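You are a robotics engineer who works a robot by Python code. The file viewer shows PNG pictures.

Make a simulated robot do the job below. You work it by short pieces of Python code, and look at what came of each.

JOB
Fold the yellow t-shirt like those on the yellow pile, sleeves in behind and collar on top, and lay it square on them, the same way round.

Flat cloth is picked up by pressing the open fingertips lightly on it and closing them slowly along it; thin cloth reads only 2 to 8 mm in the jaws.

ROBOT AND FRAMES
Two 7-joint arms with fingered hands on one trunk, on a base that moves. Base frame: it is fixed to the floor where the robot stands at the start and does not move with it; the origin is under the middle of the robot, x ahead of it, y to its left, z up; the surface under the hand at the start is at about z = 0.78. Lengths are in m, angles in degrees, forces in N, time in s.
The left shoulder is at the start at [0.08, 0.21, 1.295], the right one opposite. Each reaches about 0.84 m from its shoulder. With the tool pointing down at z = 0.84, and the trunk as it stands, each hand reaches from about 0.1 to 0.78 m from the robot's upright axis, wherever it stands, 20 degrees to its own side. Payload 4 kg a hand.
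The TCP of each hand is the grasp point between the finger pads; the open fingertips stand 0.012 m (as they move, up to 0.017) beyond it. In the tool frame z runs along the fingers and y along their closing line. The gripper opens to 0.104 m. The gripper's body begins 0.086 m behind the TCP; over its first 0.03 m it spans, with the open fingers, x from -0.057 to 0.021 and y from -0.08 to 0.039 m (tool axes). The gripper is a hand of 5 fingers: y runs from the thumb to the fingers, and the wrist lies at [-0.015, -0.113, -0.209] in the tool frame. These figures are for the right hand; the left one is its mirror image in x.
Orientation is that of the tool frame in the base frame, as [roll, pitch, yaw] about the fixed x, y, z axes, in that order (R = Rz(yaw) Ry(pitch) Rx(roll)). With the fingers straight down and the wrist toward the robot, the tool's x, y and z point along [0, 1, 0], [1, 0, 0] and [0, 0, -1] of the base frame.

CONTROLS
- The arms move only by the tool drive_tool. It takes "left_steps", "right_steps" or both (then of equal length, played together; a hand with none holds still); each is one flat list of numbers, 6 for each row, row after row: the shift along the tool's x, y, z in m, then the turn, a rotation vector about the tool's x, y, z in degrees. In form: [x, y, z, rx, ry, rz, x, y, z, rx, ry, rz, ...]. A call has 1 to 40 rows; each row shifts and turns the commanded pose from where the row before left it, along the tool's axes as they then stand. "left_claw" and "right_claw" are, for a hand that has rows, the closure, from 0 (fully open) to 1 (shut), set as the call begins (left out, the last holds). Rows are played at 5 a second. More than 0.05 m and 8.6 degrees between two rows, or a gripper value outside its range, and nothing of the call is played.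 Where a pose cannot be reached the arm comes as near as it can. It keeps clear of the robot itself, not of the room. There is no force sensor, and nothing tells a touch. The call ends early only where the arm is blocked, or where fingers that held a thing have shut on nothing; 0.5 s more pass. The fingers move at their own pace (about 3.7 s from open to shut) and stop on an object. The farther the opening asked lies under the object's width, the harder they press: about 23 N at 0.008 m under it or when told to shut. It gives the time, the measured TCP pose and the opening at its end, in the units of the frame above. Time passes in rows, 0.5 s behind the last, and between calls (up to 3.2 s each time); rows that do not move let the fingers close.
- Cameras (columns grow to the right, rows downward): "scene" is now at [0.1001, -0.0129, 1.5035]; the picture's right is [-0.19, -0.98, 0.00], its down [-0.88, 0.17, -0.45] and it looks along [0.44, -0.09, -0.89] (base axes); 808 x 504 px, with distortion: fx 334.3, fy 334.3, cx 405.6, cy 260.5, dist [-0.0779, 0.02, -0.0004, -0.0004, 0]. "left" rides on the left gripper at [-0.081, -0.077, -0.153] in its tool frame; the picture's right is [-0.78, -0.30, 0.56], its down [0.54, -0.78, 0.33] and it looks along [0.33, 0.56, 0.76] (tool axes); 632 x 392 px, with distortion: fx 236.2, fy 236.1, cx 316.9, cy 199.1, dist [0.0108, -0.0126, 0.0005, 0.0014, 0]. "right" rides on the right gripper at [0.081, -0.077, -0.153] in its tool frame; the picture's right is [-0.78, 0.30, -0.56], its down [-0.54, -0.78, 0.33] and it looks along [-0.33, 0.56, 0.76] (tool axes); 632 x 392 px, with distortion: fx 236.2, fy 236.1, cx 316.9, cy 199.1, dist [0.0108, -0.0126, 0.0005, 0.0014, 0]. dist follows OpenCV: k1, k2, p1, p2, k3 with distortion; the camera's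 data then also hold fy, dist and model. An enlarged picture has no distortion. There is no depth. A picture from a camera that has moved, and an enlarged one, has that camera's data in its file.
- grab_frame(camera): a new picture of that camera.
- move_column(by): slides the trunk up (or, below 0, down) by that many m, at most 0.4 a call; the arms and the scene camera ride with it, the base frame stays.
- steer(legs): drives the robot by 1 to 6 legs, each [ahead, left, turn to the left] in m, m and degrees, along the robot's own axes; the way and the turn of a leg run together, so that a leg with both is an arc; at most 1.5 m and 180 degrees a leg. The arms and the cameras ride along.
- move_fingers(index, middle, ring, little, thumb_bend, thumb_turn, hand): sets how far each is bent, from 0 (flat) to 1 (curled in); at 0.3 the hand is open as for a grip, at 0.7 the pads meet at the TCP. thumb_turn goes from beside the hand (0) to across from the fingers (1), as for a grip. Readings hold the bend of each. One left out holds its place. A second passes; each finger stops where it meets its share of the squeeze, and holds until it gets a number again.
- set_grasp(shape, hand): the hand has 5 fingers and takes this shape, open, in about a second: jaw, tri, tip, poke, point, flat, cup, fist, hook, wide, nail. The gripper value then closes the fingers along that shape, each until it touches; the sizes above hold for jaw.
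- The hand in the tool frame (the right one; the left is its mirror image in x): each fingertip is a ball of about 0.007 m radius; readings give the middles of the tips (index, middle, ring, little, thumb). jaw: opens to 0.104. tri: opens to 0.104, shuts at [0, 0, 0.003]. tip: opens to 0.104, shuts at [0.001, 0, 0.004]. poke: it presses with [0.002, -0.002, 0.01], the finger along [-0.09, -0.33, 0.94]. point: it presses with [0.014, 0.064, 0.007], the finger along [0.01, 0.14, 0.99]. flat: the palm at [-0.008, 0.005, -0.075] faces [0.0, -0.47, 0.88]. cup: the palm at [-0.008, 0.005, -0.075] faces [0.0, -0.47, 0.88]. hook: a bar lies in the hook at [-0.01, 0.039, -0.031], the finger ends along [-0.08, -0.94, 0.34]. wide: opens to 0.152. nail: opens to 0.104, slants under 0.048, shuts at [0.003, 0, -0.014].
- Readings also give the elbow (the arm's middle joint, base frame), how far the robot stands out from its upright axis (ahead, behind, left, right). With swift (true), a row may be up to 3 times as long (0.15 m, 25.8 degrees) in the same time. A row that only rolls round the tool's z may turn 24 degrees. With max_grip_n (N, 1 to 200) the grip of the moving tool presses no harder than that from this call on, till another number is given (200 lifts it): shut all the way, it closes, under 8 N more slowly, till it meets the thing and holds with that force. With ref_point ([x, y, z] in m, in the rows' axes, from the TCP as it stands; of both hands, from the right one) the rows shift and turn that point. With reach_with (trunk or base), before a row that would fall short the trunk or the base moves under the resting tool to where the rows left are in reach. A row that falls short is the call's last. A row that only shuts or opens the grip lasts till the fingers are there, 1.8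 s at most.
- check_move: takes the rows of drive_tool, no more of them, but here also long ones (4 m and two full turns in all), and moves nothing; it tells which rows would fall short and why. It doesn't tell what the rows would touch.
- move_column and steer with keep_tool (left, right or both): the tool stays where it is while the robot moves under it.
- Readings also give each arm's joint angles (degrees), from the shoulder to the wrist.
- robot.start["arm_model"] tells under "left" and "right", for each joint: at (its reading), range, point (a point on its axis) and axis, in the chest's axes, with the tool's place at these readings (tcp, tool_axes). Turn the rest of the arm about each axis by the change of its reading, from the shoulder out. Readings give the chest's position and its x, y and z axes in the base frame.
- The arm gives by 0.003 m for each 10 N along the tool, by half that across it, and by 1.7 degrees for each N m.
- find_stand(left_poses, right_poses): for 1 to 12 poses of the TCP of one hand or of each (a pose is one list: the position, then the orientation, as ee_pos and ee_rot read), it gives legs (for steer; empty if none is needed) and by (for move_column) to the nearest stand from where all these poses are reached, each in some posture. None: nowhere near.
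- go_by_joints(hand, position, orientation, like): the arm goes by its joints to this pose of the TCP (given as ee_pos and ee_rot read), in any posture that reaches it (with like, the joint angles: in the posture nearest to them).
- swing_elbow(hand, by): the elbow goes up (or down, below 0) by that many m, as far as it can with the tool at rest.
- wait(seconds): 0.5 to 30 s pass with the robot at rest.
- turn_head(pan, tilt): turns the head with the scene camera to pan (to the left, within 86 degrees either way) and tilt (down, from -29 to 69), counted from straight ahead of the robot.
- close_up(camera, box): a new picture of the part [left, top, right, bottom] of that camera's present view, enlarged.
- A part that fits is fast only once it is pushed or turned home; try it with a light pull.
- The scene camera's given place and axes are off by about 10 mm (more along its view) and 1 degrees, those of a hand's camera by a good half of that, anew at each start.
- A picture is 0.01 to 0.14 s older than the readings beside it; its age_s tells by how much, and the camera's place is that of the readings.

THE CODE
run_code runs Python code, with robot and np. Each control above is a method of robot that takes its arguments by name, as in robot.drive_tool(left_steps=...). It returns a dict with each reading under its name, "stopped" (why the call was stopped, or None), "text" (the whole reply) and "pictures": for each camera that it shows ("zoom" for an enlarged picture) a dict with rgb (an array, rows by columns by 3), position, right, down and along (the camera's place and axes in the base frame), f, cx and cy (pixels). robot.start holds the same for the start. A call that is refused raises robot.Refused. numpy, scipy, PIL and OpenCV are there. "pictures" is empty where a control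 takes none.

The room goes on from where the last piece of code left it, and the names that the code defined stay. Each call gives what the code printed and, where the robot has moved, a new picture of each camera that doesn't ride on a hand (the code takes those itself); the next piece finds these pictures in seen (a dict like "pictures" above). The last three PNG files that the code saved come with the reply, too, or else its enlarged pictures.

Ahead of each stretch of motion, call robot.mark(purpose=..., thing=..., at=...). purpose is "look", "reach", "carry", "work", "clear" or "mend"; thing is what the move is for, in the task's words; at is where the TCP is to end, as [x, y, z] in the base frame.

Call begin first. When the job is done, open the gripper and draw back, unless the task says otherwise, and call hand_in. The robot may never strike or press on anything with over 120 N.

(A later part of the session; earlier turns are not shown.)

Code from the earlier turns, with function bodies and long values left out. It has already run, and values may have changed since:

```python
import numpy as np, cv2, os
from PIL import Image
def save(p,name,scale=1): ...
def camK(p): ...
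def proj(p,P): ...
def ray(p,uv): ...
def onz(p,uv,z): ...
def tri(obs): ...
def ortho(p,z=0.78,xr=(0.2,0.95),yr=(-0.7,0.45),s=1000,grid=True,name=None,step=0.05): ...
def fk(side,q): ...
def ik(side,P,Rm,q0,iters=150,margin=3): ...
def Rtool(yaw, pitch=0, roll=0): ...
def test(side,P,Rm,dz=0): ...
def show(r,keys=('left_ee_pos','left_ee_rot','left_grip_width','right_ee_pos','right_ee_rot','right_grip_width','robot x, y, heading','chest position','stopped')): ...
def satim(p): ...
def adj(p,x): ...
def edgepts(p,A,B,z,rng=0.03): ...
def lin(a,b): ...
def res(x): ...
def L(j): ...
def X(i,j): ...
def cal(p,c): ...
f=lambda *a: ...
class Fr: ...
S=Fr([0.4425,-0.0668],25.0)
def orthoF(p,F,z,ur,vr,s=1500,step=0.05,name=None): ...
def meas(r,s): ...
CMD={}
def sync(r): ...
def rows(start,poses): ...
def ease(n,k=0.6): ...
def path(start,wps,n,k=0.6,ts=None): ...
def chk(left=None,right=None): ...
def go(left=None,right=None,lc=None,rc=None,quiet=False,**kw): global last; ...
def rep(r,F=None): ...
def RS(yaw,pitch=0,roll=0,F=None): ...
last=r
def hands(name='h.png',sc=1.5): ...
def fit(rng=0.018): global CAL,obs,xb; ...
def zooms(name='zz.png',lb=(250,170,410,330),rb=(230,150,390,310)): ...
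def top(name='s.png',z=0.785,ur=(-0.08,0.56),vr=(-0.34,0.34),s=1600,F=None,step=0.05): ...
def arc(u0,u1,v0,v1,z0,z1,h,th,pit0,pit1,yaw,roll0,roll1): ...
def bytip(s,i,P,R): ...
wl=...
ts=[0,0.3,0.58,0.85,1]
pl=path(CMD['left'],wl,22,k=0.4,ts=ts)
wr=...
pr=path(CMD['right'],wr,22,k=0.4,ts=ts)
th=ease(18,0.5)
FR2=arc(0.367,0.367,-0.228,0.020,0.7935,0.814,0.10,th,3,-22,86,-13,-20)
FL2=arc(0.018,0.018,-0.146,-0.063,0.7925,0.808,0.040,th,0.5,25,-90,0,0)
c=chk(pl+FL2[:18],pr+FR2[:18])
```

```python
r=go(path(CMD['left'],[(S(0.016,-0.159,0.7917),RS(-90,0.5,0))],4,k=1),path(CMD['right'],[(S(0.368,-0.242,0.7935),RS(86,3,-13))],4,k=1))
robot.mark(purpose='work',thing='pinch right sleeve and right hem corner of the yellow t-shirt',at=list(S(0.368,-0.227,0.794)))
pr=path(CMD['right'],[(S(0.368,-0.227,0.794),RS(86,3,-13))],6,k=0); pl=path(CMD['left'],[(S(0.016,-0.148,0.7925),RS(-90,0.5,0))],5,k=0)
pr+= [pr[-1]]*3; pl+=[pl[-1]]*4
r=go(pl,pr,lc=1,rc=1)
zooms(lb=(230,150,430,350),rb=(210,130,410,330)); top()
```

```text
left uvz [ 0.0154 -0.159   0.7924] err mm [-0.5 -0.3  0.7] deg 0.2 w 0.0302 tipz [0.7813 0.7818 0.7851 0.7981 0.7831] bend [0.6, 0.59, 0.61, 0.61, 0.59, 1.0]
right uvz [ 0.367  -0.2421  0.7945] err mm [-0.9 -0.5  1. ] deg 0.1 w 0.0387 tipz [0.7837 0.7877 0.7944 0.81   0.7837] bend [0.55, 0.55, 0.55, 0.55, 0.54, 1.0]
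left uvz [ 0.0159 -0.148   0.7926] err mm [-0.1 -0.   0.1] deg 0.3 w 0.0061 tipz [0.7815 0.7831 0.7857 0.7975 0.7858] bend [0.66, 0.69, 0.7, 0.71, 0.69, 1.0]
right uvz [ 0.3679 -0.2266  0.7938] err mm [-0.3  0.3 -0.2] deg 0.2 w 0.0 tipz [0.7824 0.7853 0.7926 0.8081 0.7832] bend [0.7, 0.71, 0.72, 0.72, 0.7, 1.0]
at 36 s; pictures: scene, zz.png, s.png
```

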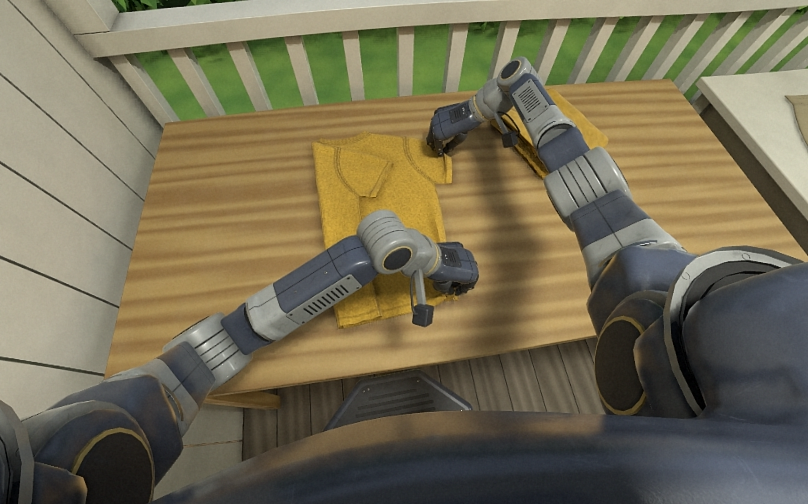

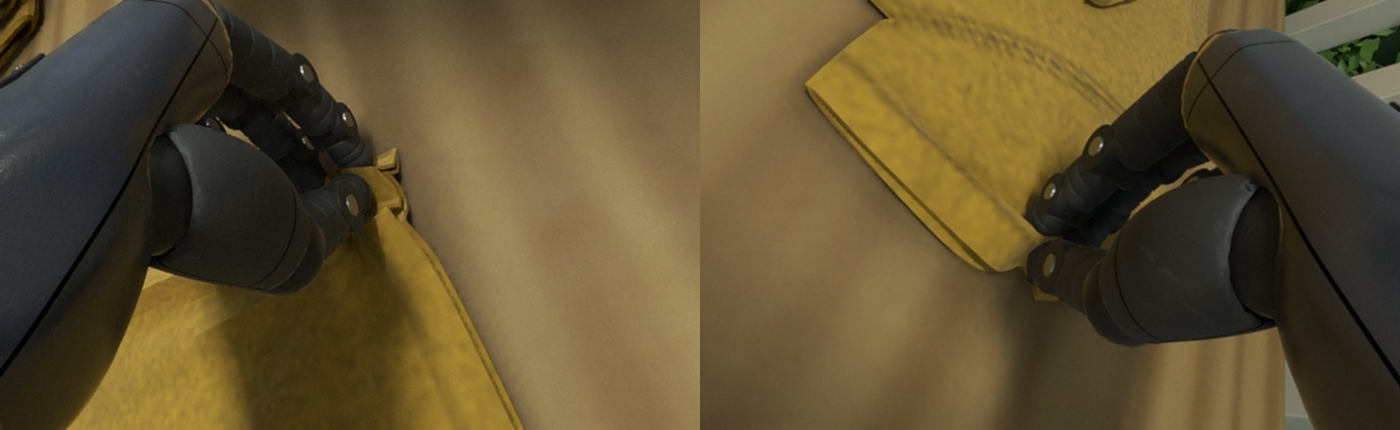

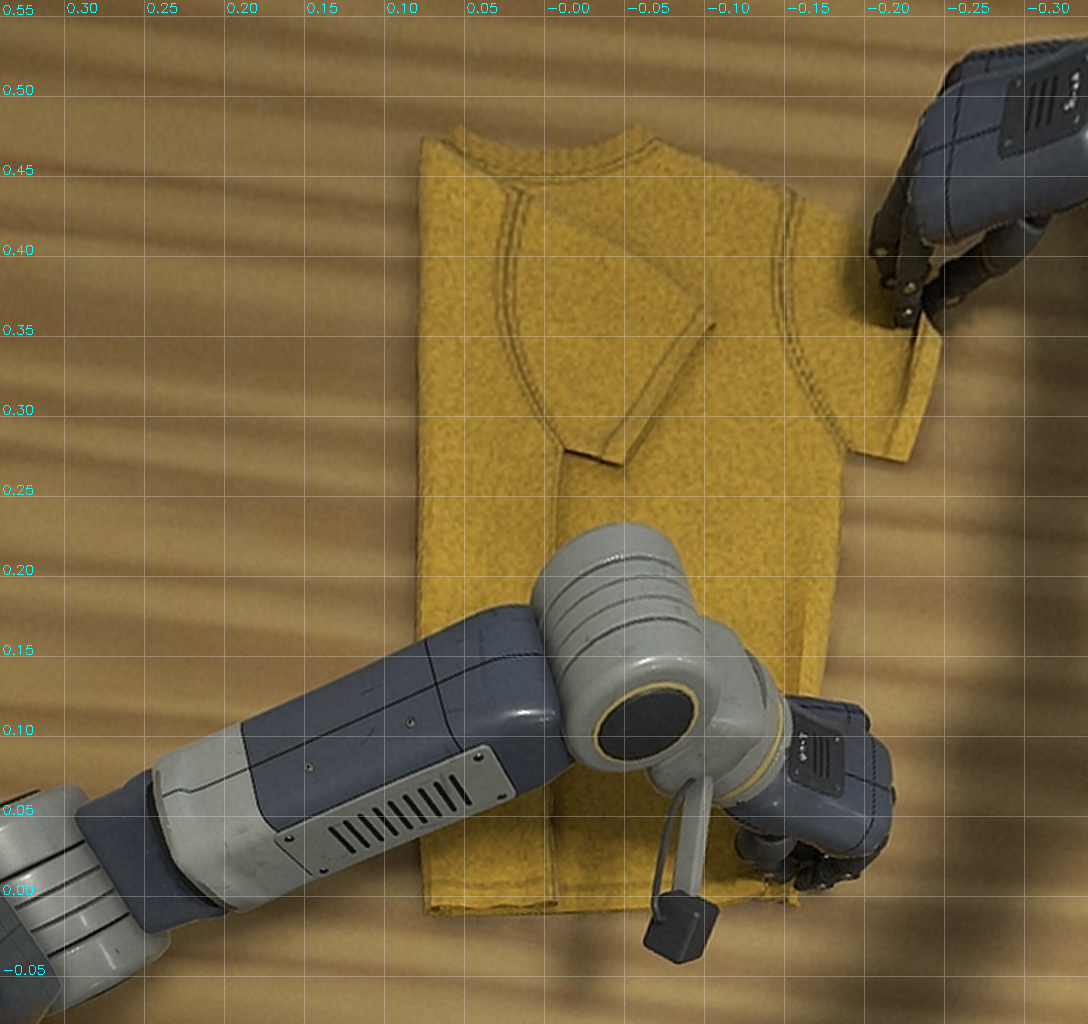

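```python
th=ease(17,0.5)
FR2=arc(0.368,0.364,-0.227,0.006,0.794,0.816,0.092,th,3,-22,86,-13,-18)
FL2=arc(0.016,0.014,-0.148,-0.076,0.7925,0.808,0.034,th,0.5,25,-90,0,0)
robot.mark(purpose='work',thing='fold the right side and sleeve of the yellow t-shirt in',at=list(FR2[-1][0]))
c=chk(FL2,FR2)
if 'every row is in reach' in c['text']:
    r=go(FL2,FR2); a,b=hands(); top()
```

```text
left max step 0.009 1.8
right max step 0.027 1.9
every row is in reach
left fingertips at the last pose, as now bent (base frame): [[0.486, -0.144, 0.809], [0.5, -0.132, 0.807], [0.514, -0.122, 0.809], [0.526, -0.113, 0.821], [0.484, -0.129, 0.806]]
right fingertips at the last pose, as now bent (base frame): [[0.764, 0.091, 0.808], [0.779, 0.099, 0.812], [0.793, 0.104, 0.821], [0.799, 0.116, 0.836], [0.774, 0.085, 0.815]]
left uvz [ 0.0133 -0.0757  0.8074] err mm [-0.7 -0.  -0.6] deg 0.4 w 0.0043 tipz [0.8017 0.8012 0.8016 0.8138 0.7993] bend [0.66, 0.7, 0.71, 0.71, 0.7, 1.0]
right uvz [0.3625 0.0061 0.8136] err mm [-1.4 -0.6 -2.4] deg 0.3 w 0.0 tipz [0.8009 0.805  0.8142 0.8284 0.8068] bend [0.7, 0.71, 0.72, 0.72, 0.7, 1.0]
at 40 s; pictures: scene, h.png, s.png
```

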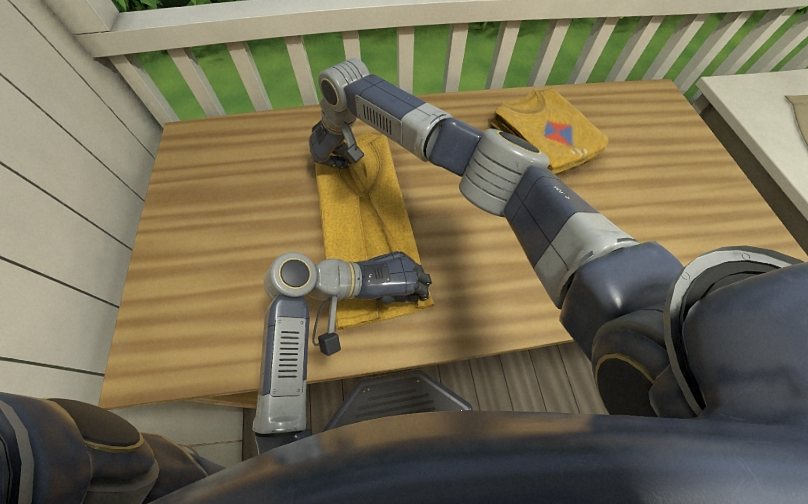

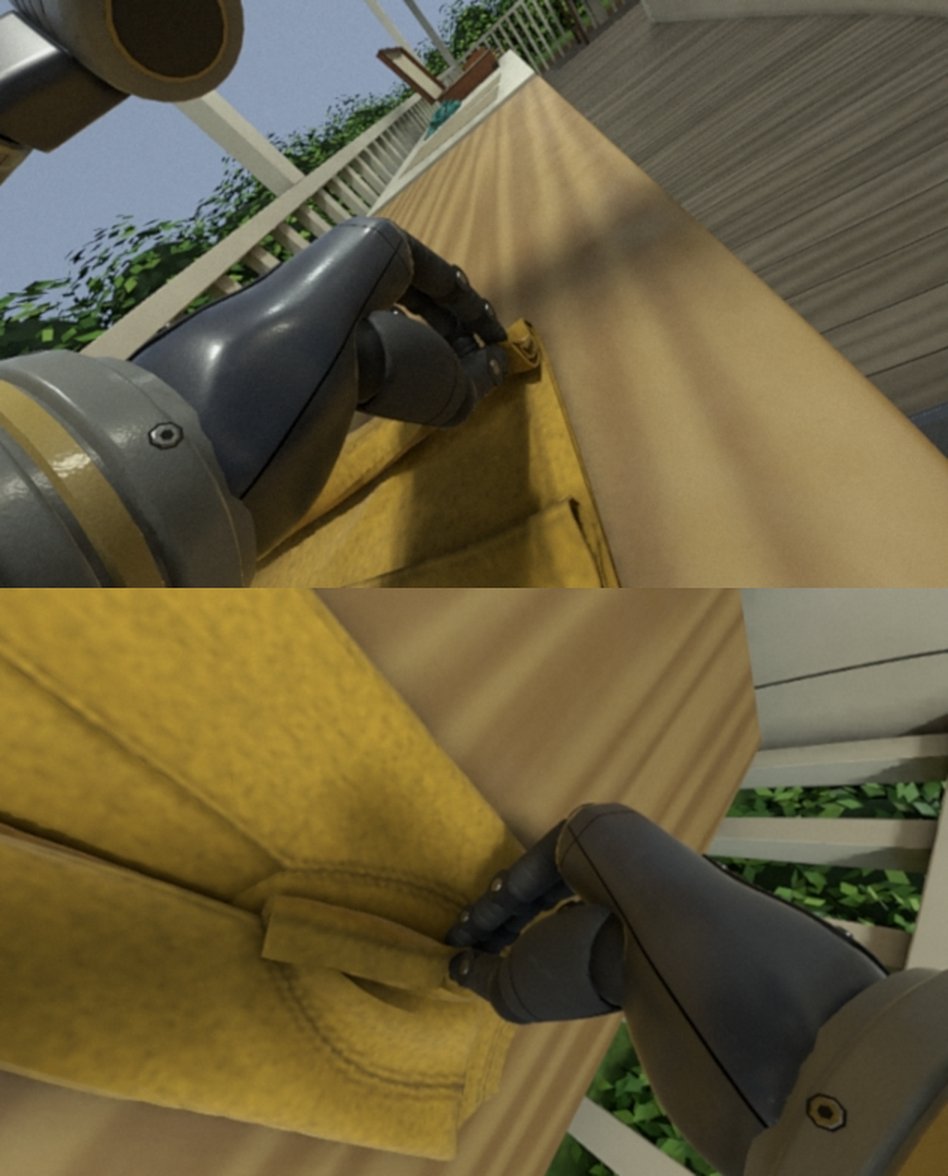

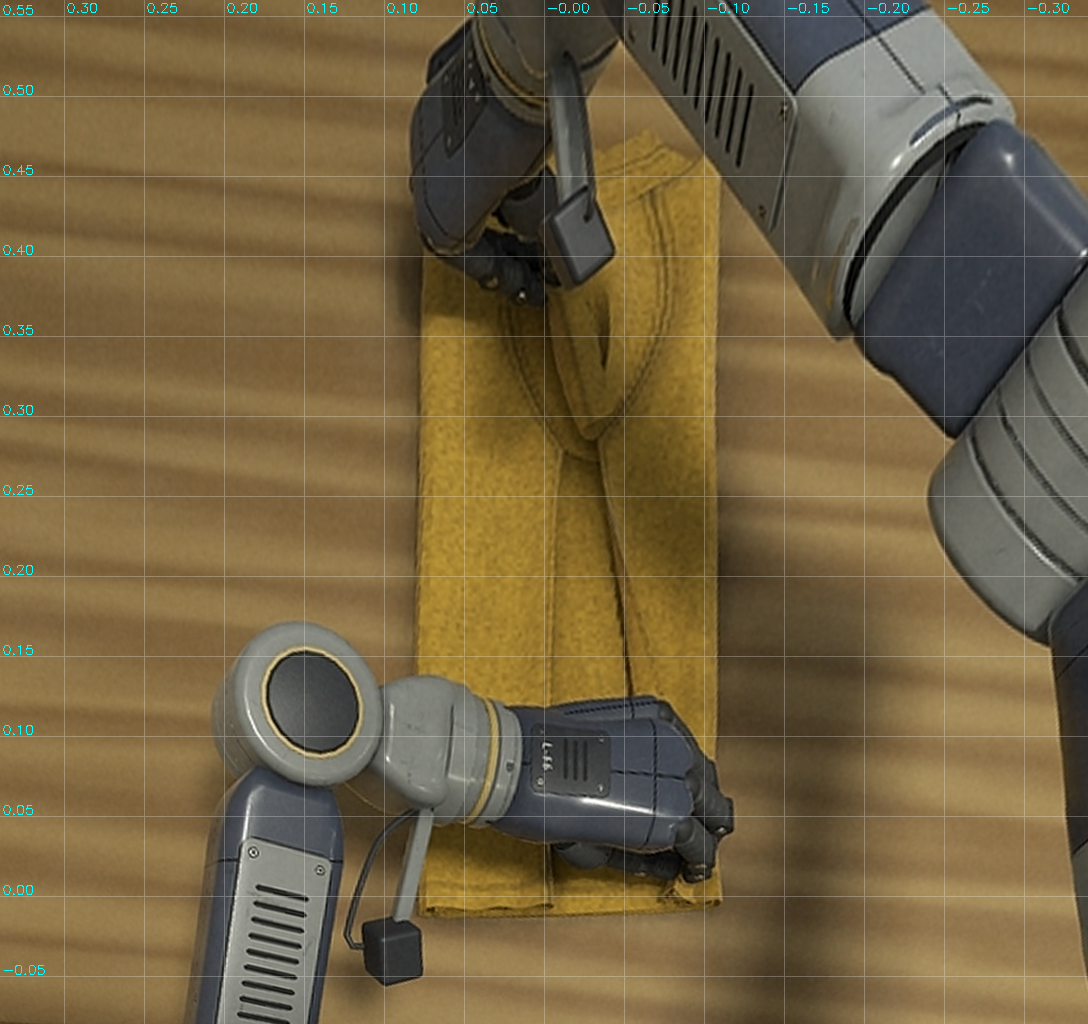

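```python
robot.mark(purpose='clear',thing='right flap of the yellow t-shirt',at=list(S(0.364,0.014,0.818)))
pr=path(CMD['right'],[(S(0.364,0.014,0.819),RS(86,-14,-16))],6,k=0); pl=path(CMD['left'],[(S(0.014,-0.069,0.811),RS(-90,14,0))],6,k=0)
r=go(pl,pr,lc=0.66,rc=0.66)
zooms(lb=(210,150,440,330),rb=(150,170,400,350))
for s,i in (('right',4),('left',0)):
    p,R=meas(last,s); print(s,S.inv(p+R@np.array(last[s+'_fingertips'][i])).round(3))
```

```text
left uvz [ 0.0135 -0.0684  0.8099] err mm [-0.7  0.3 -1.1] deg 0.2 w 0.0362 tipz [0.8041 0.8053 0.8081 0.8213 0.7932] bend [0.56, 0.56, 0.56, 0.56, 0.56, 1.0]
right uvz [0.363  0.0149 0.8163] err mm [-1.3  0.4 -2.7] deg 0.2 w 0.036 tipz [0.7974 0.803  0.8099 0.8249 0.8119] bend [0.57, 0.57, 0.56, 0.56, 0.57, 1.0]
right [ 0.362 -0.011  0.819]
left [ 0.008 -0.095  0.811]
at 42 s; pictures: scene, zz.png
```

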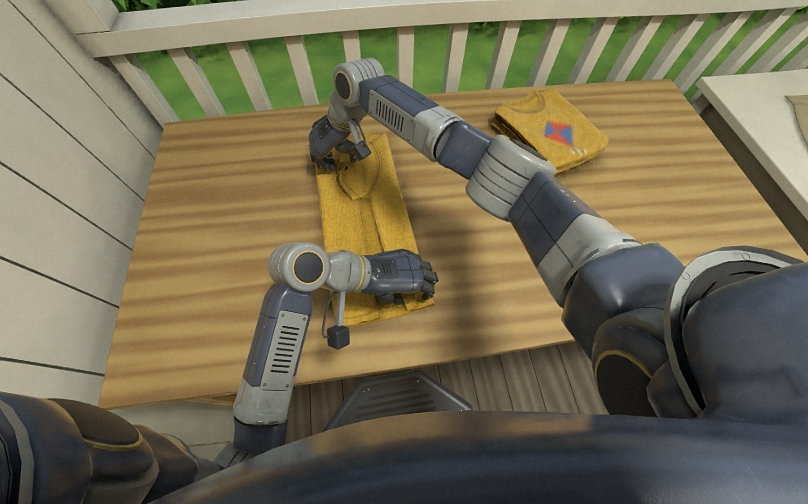

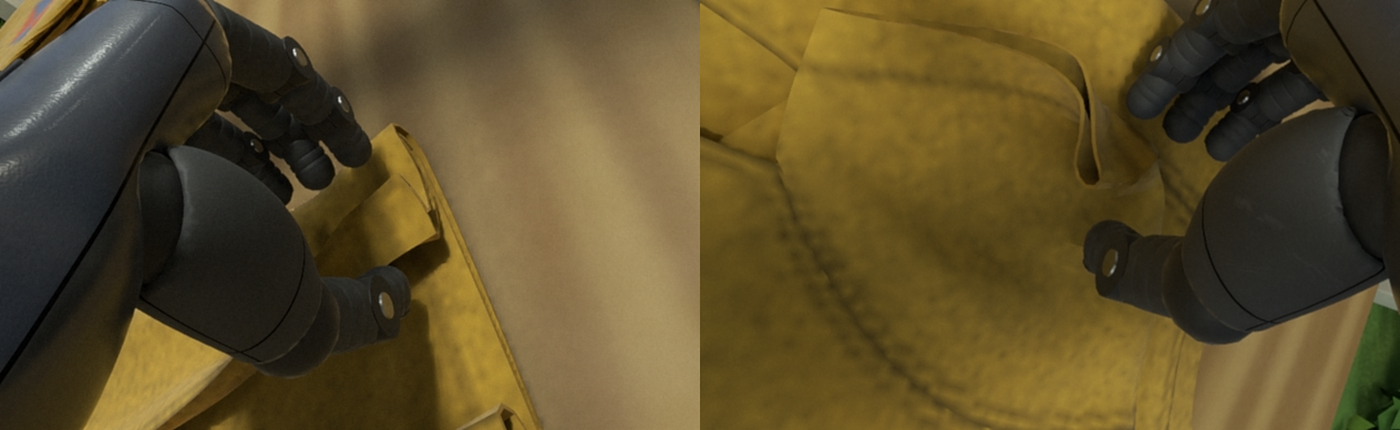

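```python
wr=[bytip('right',4,S(0.362,-0.006,0.7995),RS(86,8,-14)),bytip('right',4,S(0.362,0.03,0.7985),RS(86,16,-14)),bytip('right',4,S(0.362,0.07,0.800),RS(86,16,-15)),bytip('right',4,S(0.35,0.08,0.835),RS(86,12,-15))]
wl=[bytip('left',0,S(0.010,-0.099,0.7945),RS(-90,-4,0)),bytip('left',0,S(0.010,-0.068,0.7925),RS(-90,-14,0)),bytip('left',0,S(0.010,-0.030,0.7945),RS(-90,-14,0)),bytip('left',0,S(0.014,-0.005,0.83),RS(-90,-8,0))]
ts=[0,0.25,0.52,0.8,1]
pl=path(CMD['left'],wl,16,k=0.2,ts=ts); pr=path(CMD['right'],wr,16,k=0.2,ts=ts)
robot.mark(purpose='work',thing='smooth the right flap of the yellow t-shirt',at=list(pr[-1][0]))
c=chk(pl,pr)
if 'every row is in reach' in c['text']:
    r=go(pl,pr); a,b=hands(); top()
```

```text
left max step 0.014 4.5
right max step 0.013 5.5
every row is in reach
left fingertips at the last pose, as now bent (base frame): [[0.456, -0.065, 0.839], [0.471, -0.058, 0.839], [0.487, -0.051, 0.842], [0.501, -0.049, 0.854], [0.44, -0.017, 0.847]]
right fingertips at the last pose, as now bent (base frame): [[0.701, 0.197, 0.85], [0.717, 0.202, 0.856], [0.732, 0.208, 0.862], [0.742, 0.209, 0.878], [0.725, 0.152, 0.842]]
left uvz [0.0191 0.0203 0.846 ] err mm [-0.7  0.1 -1.3] deg 0.1 w 0.0362 tipz [0.8302 0.8319 0.8343 0.847  0.8395] bend [0.56, 0.56, 0.56, 0.56, 0.56, 1.0]
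right uvz [0.3494 0.1047 0.8501] err mm [-1.2  0.  -2.3] deg 0.3 w 0.036 tipz [0.8428 0.848  0.8549 0.8707 0.8341] bend [0.57, 0.57, 0.56, 0.56, 0.57, 1.0]
at 46 s; pictures: scene, h.png, s.png
```

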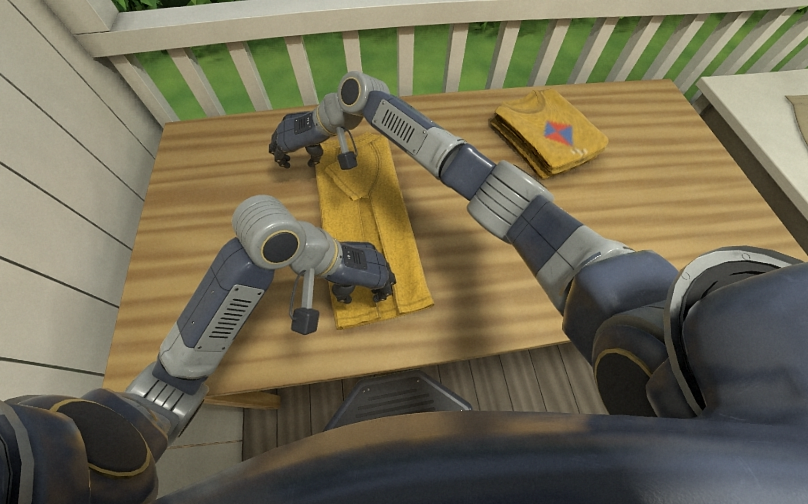

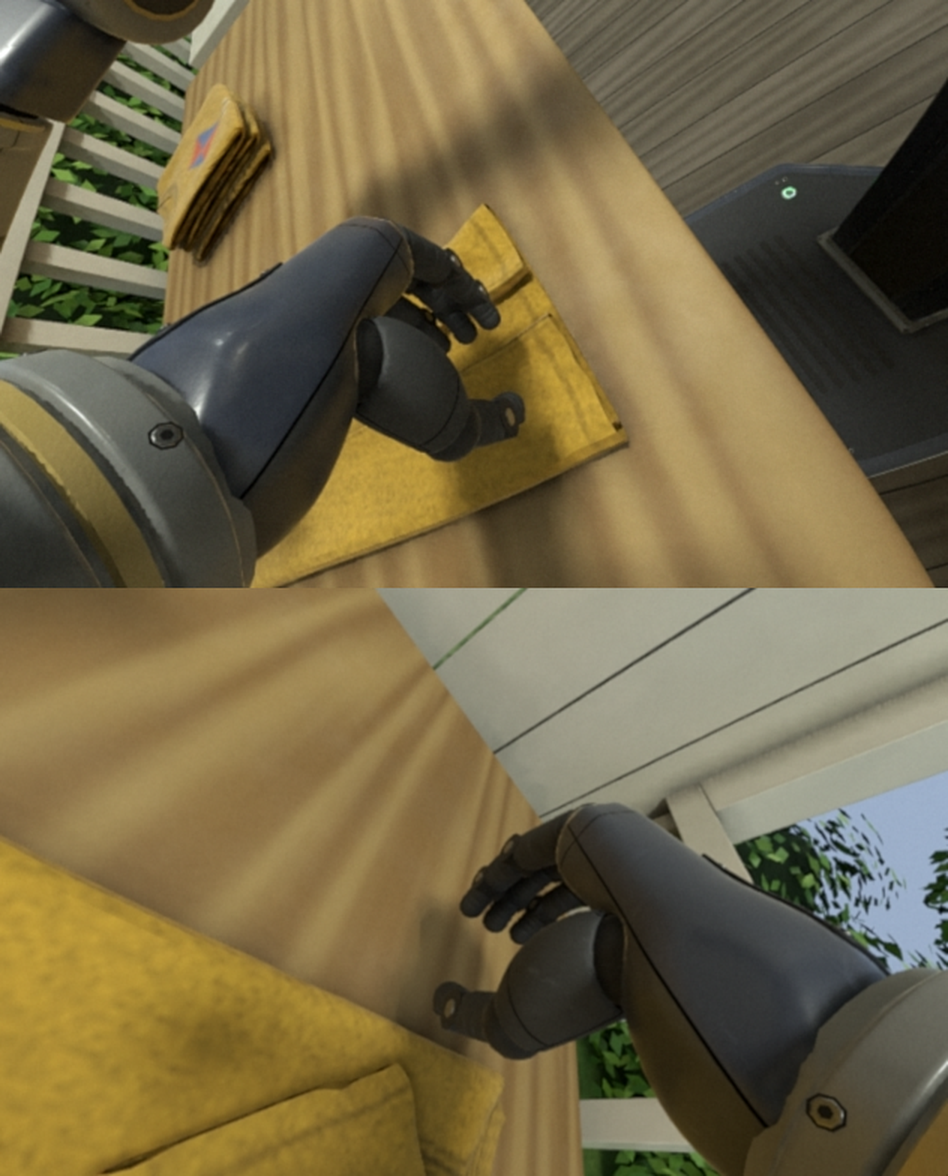

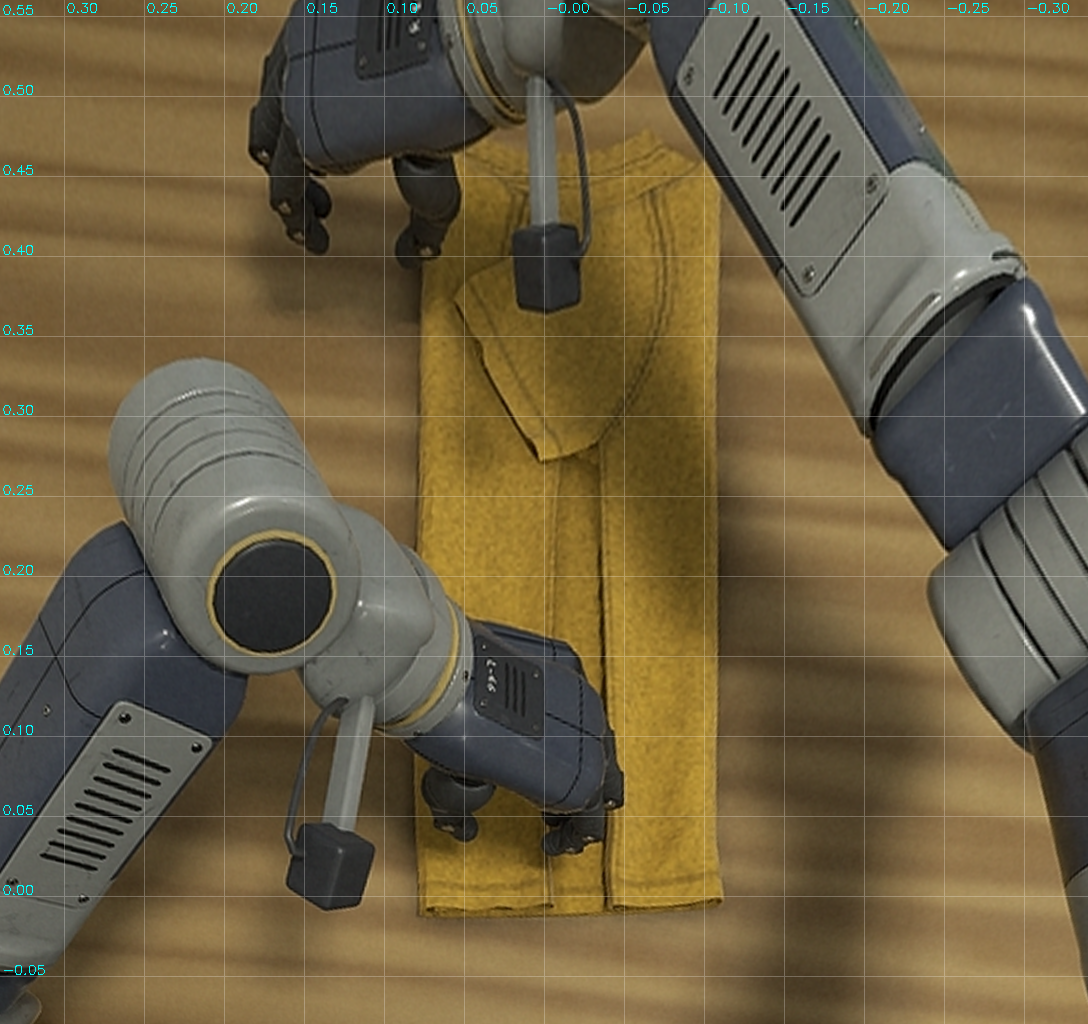

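```python
vc=-0.0145
def plan3(yaw,roll,dv):
    Lh=(S(0.008,vc+dv,0.815),RS(-yaw,4,-roll)); Rh=(S(0.010,vc-dv,0.815),RS(yaw,4,roll))
    pl=path(CMD['left'],[(S(0.03,0.075,0.86),RS(-55,0,0)),(S(0.01,vc+dv+0.005,0.84),Lh[1]),Lh],18,k=0.4,ts=[0,0.45,0.85,1])
    pr=path(CMD['right'],[(S(0.25,-0.05,0.88),RS(70,8,-8)),(S(0.08,-0.115,0.87),RS(38,4,0)),(S(0.012,vc-dv-0.005,0.84),Rh[1]),Rh],18,k=0.4,ts=[0,0.35,0.65,0.87,1])
    th=ease(20,0.5); FL=[];FR=[]
    for t in th:
        c=(1-np.cos(np.pi*t))/2; u=0.025+(0.43-0.025)*c; z=0.795+0.025*t+0.15*np.sin(np.pi*t)
        FL.append((S(u,vc+dv,z),RS(-yaw,4-10*t,-roll))); FR.append((S(u,vc-dv,z),RS(yaw,4-10*t,roll)))
    return pl,pr,FL,FR
for yaw,roll,dv in [(25,3,0.075),(32,3,0.073)]:
    pl,pr,FL,FR=plan3(yaw,roll,dv); print(yaw); chk(pl+FL,pr+FR)
```

```text
25
left max step 0.04 5.2
right max step 0.048 7.2
every row is in reach
left fingertips at the last pose, as now bent (base frame): [[0.83, 0.163, 0.813], [0.83, 0.18, 0.812], [0.83, 0.198, 0.814], [0.834, 0.212, 0.826], [0.78, 0.169, 0.819]]
right fingertips at the last pose, as now bent (base frame): [[0.88, 0.056, 0.812], [0.893, 0.045, 0.812], [0.907, 0.035, 0.813], [0.919, 0.027, 0.825], [0.852, 0.013, 0.818]]
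32
left max step 0.04 5.2
right max step 0.048 7.2
every row is in reach
left fingertips at the last pose, as now bent (base frame): [[0.83, 0.158, 0.813], [0.832, 0.175, 0.812], [0.835, 0.192, 0.814], [0.84, 0.206, 0.826], [0.781, 0.171, 0.819]]
right fingertips at the last pose, as now bent (base frame): [[0.876, 0.059, 0.811], [0.89, 0.05, 0.811], [0.905, 0.042, 0.812], [0.919, 0.036, 0.824], [0.853, 0.013, 0.817]]
at 46 s; pictures: scene
```

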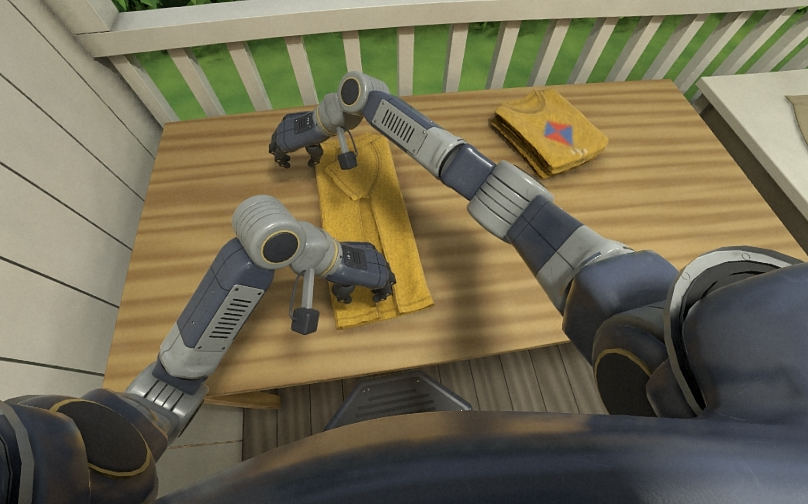

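```python
pl,pr,FL,FR=plan3(27,3,0.075)
robot.mark(purpose='reach',thing='hem corners of the yellow t-shirt',at=list(pr[-1][0]))
r=go(pl,pr,lc=0.6,rc=0.6); print(r['left_elbow'],r['right_elbow'],r['left_joint angles'],r['right_joint angles'])
a,b=hands()
A=orthoF(cal(a,'left'),S,0.786,(-0.08,0.12),(-0.14,0.12),s=2500,step=0.02); B=orthoF(cal(b,'right'),S,0.786,(-0.08,0.12),(-0.14,0.12),s=2500,step=0.02)
Image.fromarray(np.hstack([A,B])).save('p.png')
def tips(F=None):
    for s in ('left','right'):
        p,R=meas(last,s); print(s,(F or S).inv(p+np.array(last[s+'_fingertips'])@R.T).round(3).tolist())
tips()
```

```text
left uvz [0.0064 0.0603 0.8138] err mm [-1.4 -0.8 -1.2] deg 0.3 w 0.041 tipz [0.8052 0.8035 0.8059 0.8184 0.8017] bend [0.54, 0.54, 0.54, 0.54, 0.55, 1.0]
right uvz [ 0.0079 -0.0892  0.8136] err mm [-2.  -0.6 -1.4] deg 0.2 w 0.0411 tipz [0.8049 0.8052 0.8064 0.8182 0.8016] bend [0.54, 0.54, 0.54, 0.54, 0.55, 1.0]
[0.104, 0.247, 0.96] [0.15, -0.347, 0.938] [82.4, 41.2, -143.0, 132.2, -5.2, -66.5, 51.4] [23.0, -34.4, -24.6, 132.8, 11.9, -67.9, -35.9]
left [[0.029, 0.043, 0.812], [0.036, 0.057, 0.811], [0.044, 0.072, 0.813], [0.053, 0.086, 0.825], [-0.017, 0.073, 0.809]]
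right [[0.031, -0.071, 0.812], [0.038, -0.086, 0.812], [0.046, -0.101, 0.813], [0.053, -0.114, 0.825], [-0.018, -0.102, 0.809]]
at 51 s; pictures: scene, h.png, p.png
```

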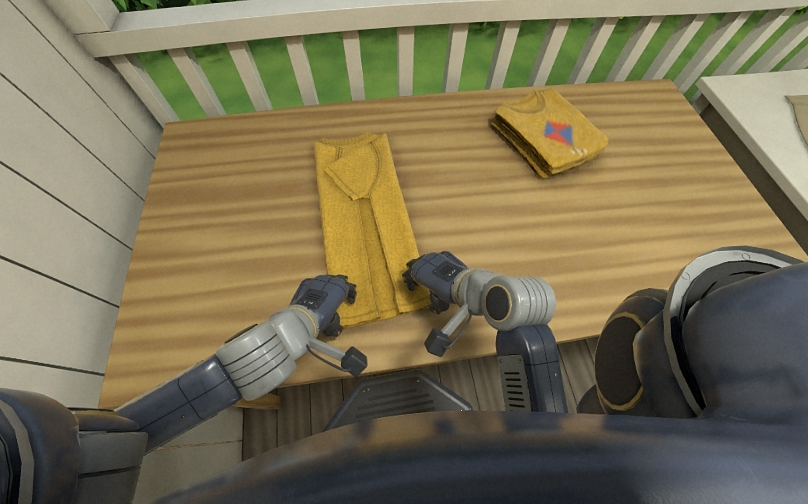

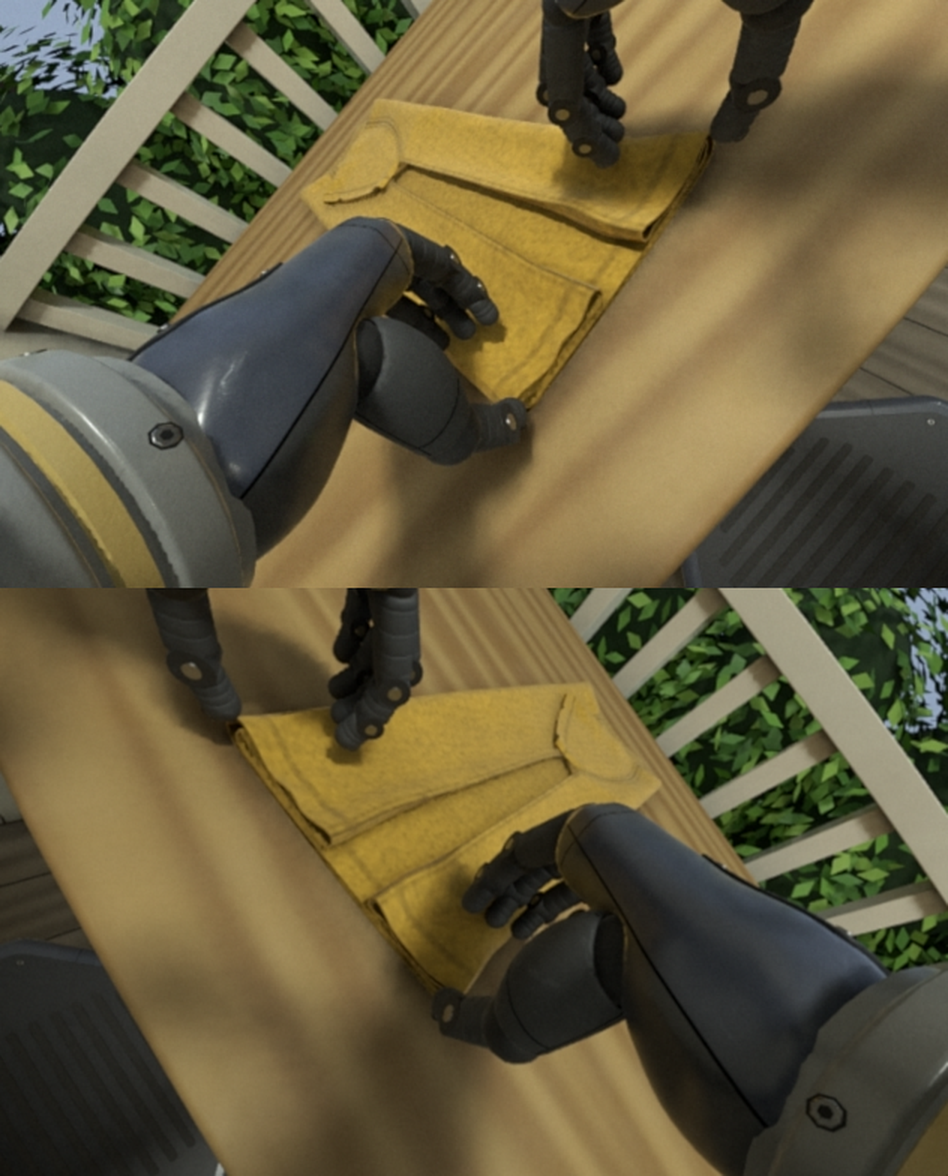

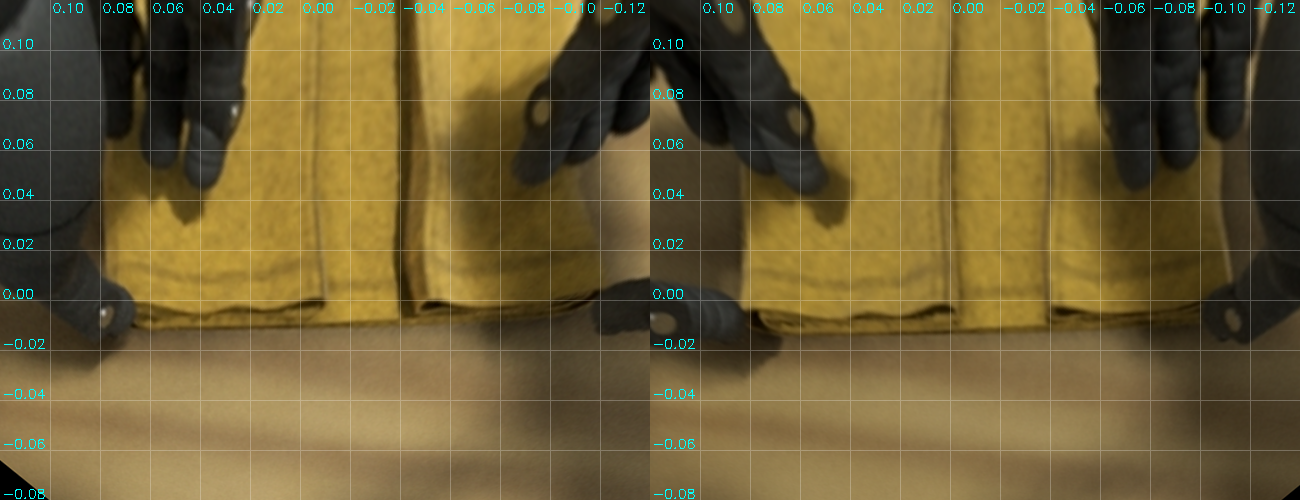

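```python
RL3,RR3=RS(-27,4,-3),RS(27,4,3); dv=0.071
r=go(path(CMD['left'],[(S(0.008,vc+dv,0.7920),RL3)],4,k=1),path(CMD['right'],[(S(0.011,vc-dv,0.7920),RR3)],4,k=1))
robot.mark(purpose='work',thing='pinch the hem corners of the yellow t-shirt',at=list(S(0.026,vc-dv,0.793)))
pl=path(CMD['left'],[(S(0.024,vc+dv-0.001,0.7928),RL3)],6,k=0); pr=path(CMD['right'],[(S(0.027,vc-dv+0.001,0.7928),RR3)],6,k=0)
pr+= [pr[-1]]*3; pl+=[pl[-1]]*3
r=go(pl,pr,lc=1,rc=1); tips()
zooms(lb=(250,60,500,330),rb=(130,60,380,330)); top()
```

```text
left uvz [0.0068 0.0564 0.794 ] err mm [-1.1 -0.6  2. ] deg 0.4 w 0.0418 tipz [0.7854 0.7838 0.7861 0.7986 0.7819] bend [0.54, 0.54, 0.54, 0.54, 0.55, 1.0]
right uvz [ 0.0094 -0.0852  0.794 ] err mm [-1.6 -0.5  2. ] deg 0.3 w 0.0418 tipz [0.7853 0.7844 0.7868 0.7987 0.782 ] bend [0.54, 0.55, 0.54, 0.54, 0.54, 1.0]
left uvz [0.0235 0.0549 0.7953] err mm [-0.2 -0.7  2.5] deg 0.6 w 0.0 tipz [0.7844 0.7834 0.7856 0.798  0.784 ] bend [0.68, 0.7, 0.72, 0.72, 0.7, 1.0]
right uvz [ 0.0258 -0.0829  0.795 ] err mm [-1.8  1.   2.2] deg 0.5 w 0.0 tipz [0.7832 0.7839 0.7856 0.7972 0.7818] bend [0.67, 0.7, 0.71, 0.72, 0.7, 1.0]
left [[0.025, 0.045, 0.791], [0.034, 0.061, 0.79], [0.035, 0.08, 0.793], [0.042, 0.093, 0.805], [0.014, 0.058, 0.791]]
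right [[0.028, -0.075, 0.79], [0.038, -0.089, 0.791], [0.039, -0.108, 0.793], [0.046, -0.12, 0.804], [0.016, -0.088, 0.789]]
at 55 s; pictures: scene, zz.png, s.png
```

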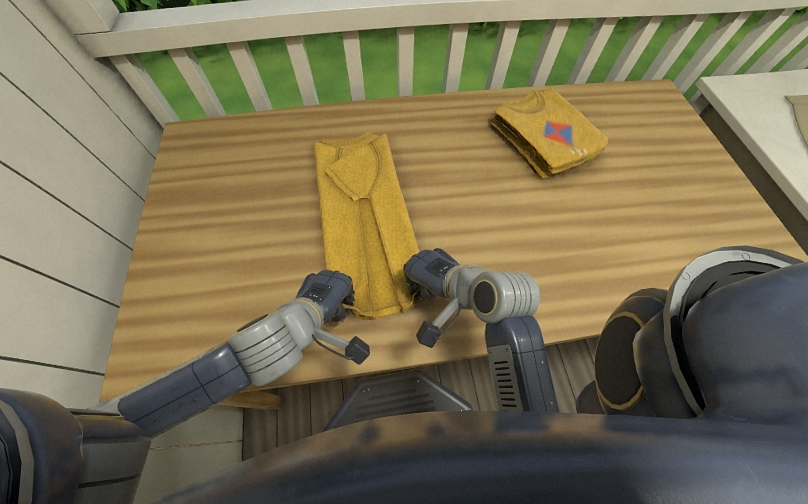

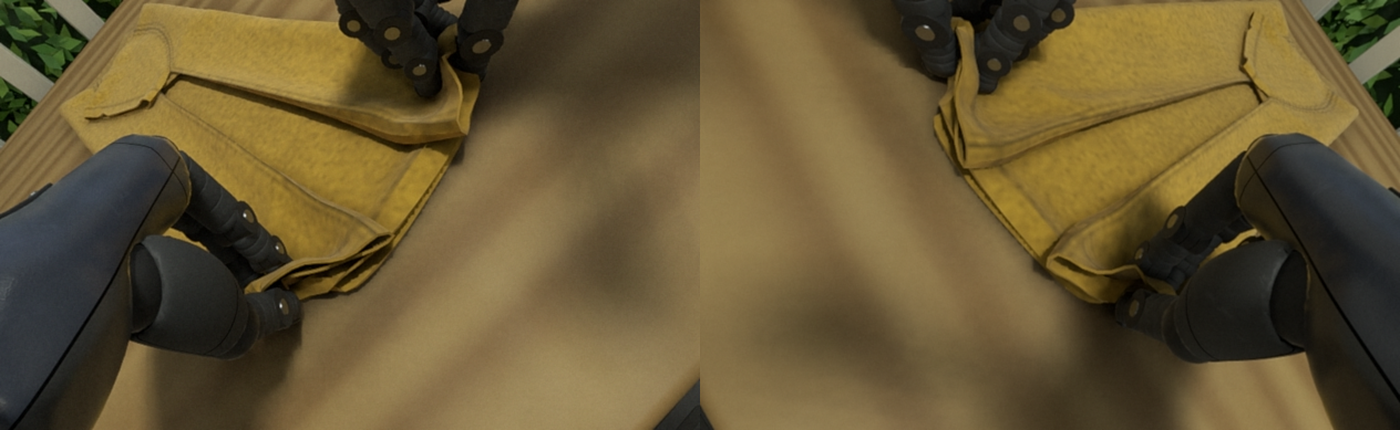

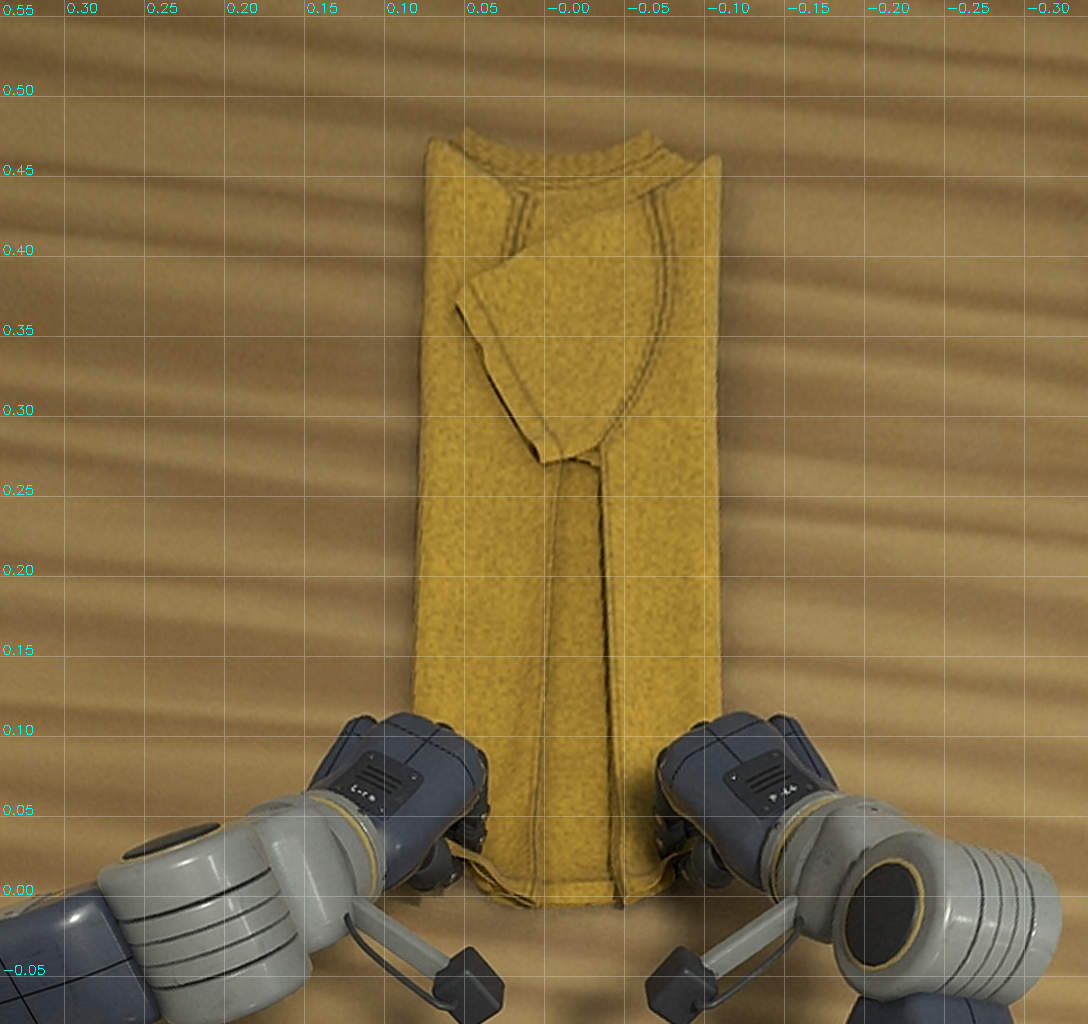

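```python
th=ease(22,0.5); FL=[];FR=[]
for t in th:
    c=(1-np.cos(np.pi*t))/2; z=0.7928+0.027*t+0.155*np.sin(np.pi*t)
    FL.append((S(0.024+(0.432-0.024)*c,vc+0.070-0.002*t,z),RS(-27+3*t,4-14*t,-3)))
    FR.append((S(0.027+(0.428-0.027)*c,vc-0.070-0.001*t,z),RS(27-3*t,4-14*t,3)))
robot.mark(purpose='work',thing='fold the hem of the yellow t-shirt up to its collar',at=list(FR[-1][0]))
c=chk(FL,FR)
r=go(FL[:8],FR[:8])
a,b=hands()
```

```text
left max step 0.036 0.8
right max step 0.036 0.8
every row is in reach
left fingertips at the last pose, as now bent (base frame): [[0.816, 0.16, 0.813], [0.816, 0.174, 0.812], [0.809, 0.193, 0.816], [0.813, 0.207, 0.828], [0.8, 0.164, 0.816]]
right fingertips at the last pose, as now bent (base frame): [[0.864, 0.043, 0.812], [0.877, 0.033, 0.812], [0.887, 0.018, 0.815], [0.9, 0.011, 0.827], [0.859, 0.028, 0.815]]
left uvz [0.1246 0.0548 0.9345] err mm [-0.6 -0.4 -1.2] deg 0.2 w 0.0 tipz [0.9224 0.9219 0.9251 0.9374 0.9229] bend [0.67, 0.7, 0.72, 0.72, 0.7, 1.0]
right uvz [ 0.1256 -0.0848  0.9343] err mm [-0.9 -0.4 -1.4] deg 0.3 w 0.0 tipz [0.922  0.9226 0.9252 0.9364 0.9235] bend [0.67, 0.7, 0.71, 0.72, 0.7, 1.0]
at 57 s; pictures: scene, h.png
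```

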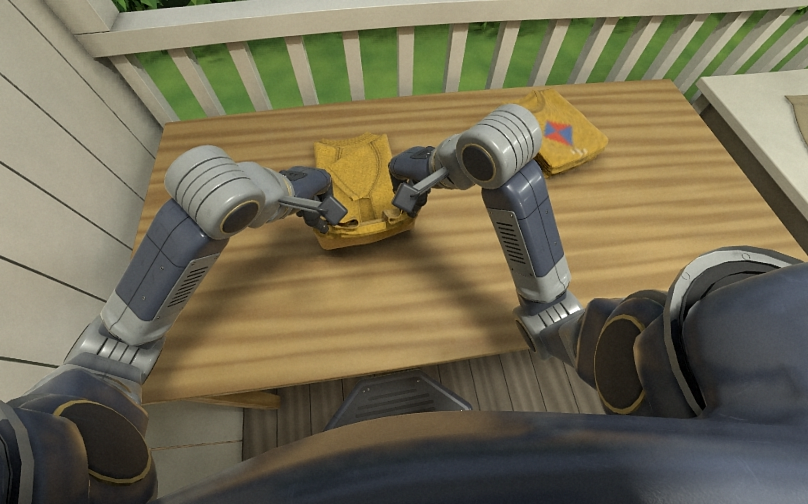

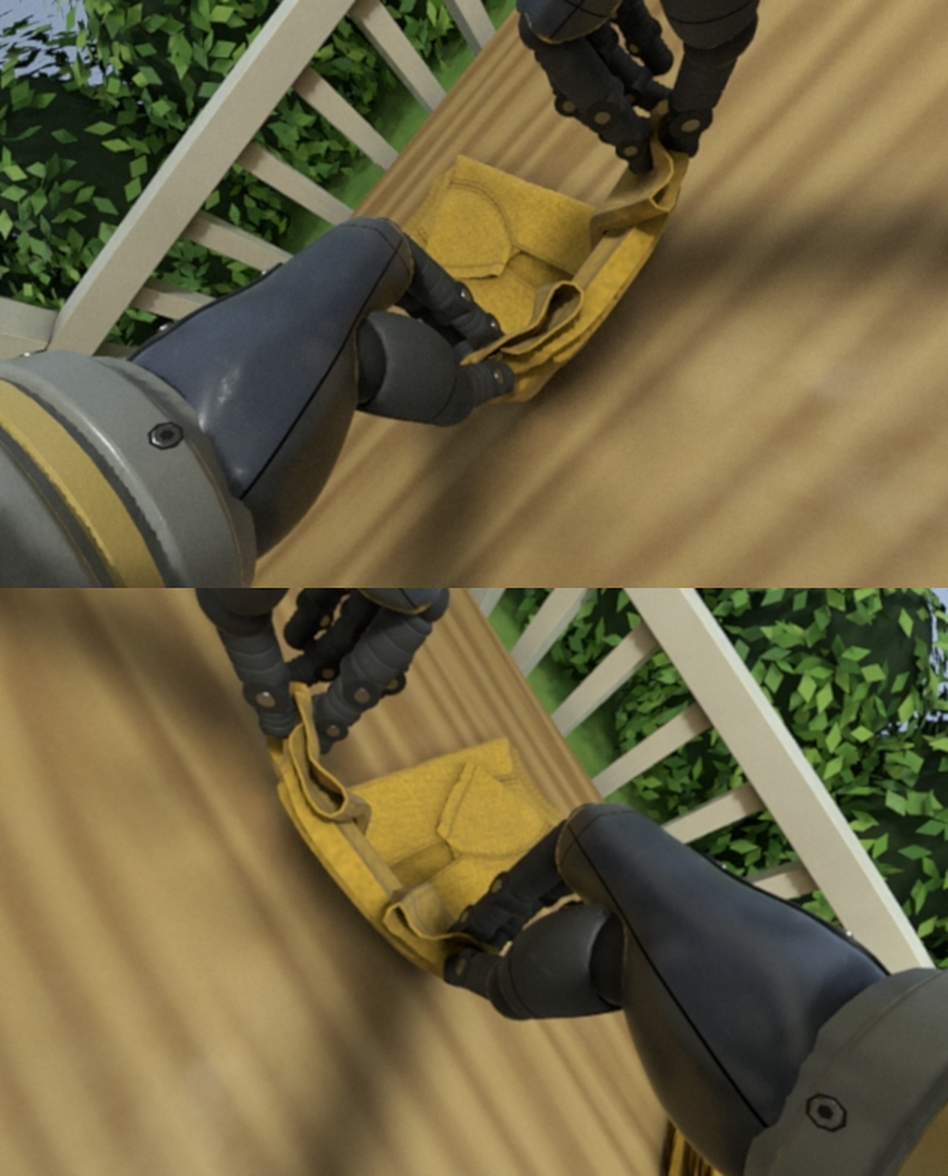

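```python
r=go(FL[8:],FR[8:])
a,b=hands(); top()
```

```text
left uvz [0.4321 0.0539 0.8188] err mm [-0.1  0.4 -1. ] deg 0.1 w 0.0 tipz [0.8058 0.806  0.8098 0.8216 0.8088] bend [0.67, 0.7, 0.72, 0.72, 0.7, 1.0]
right uvz [ 0.4268 -0.0861  0.8175] err mm [-0.8 -1.1 -2.3] deg 0.1 w 0.0 tipz [0.8044 0.8058 0.8084 0.8191 0.8085] bend [0.67, 0.7, 0.71, 0.72, 0.7, 1.0]
at 61 s; pictures: scene, h.png, s.png
```

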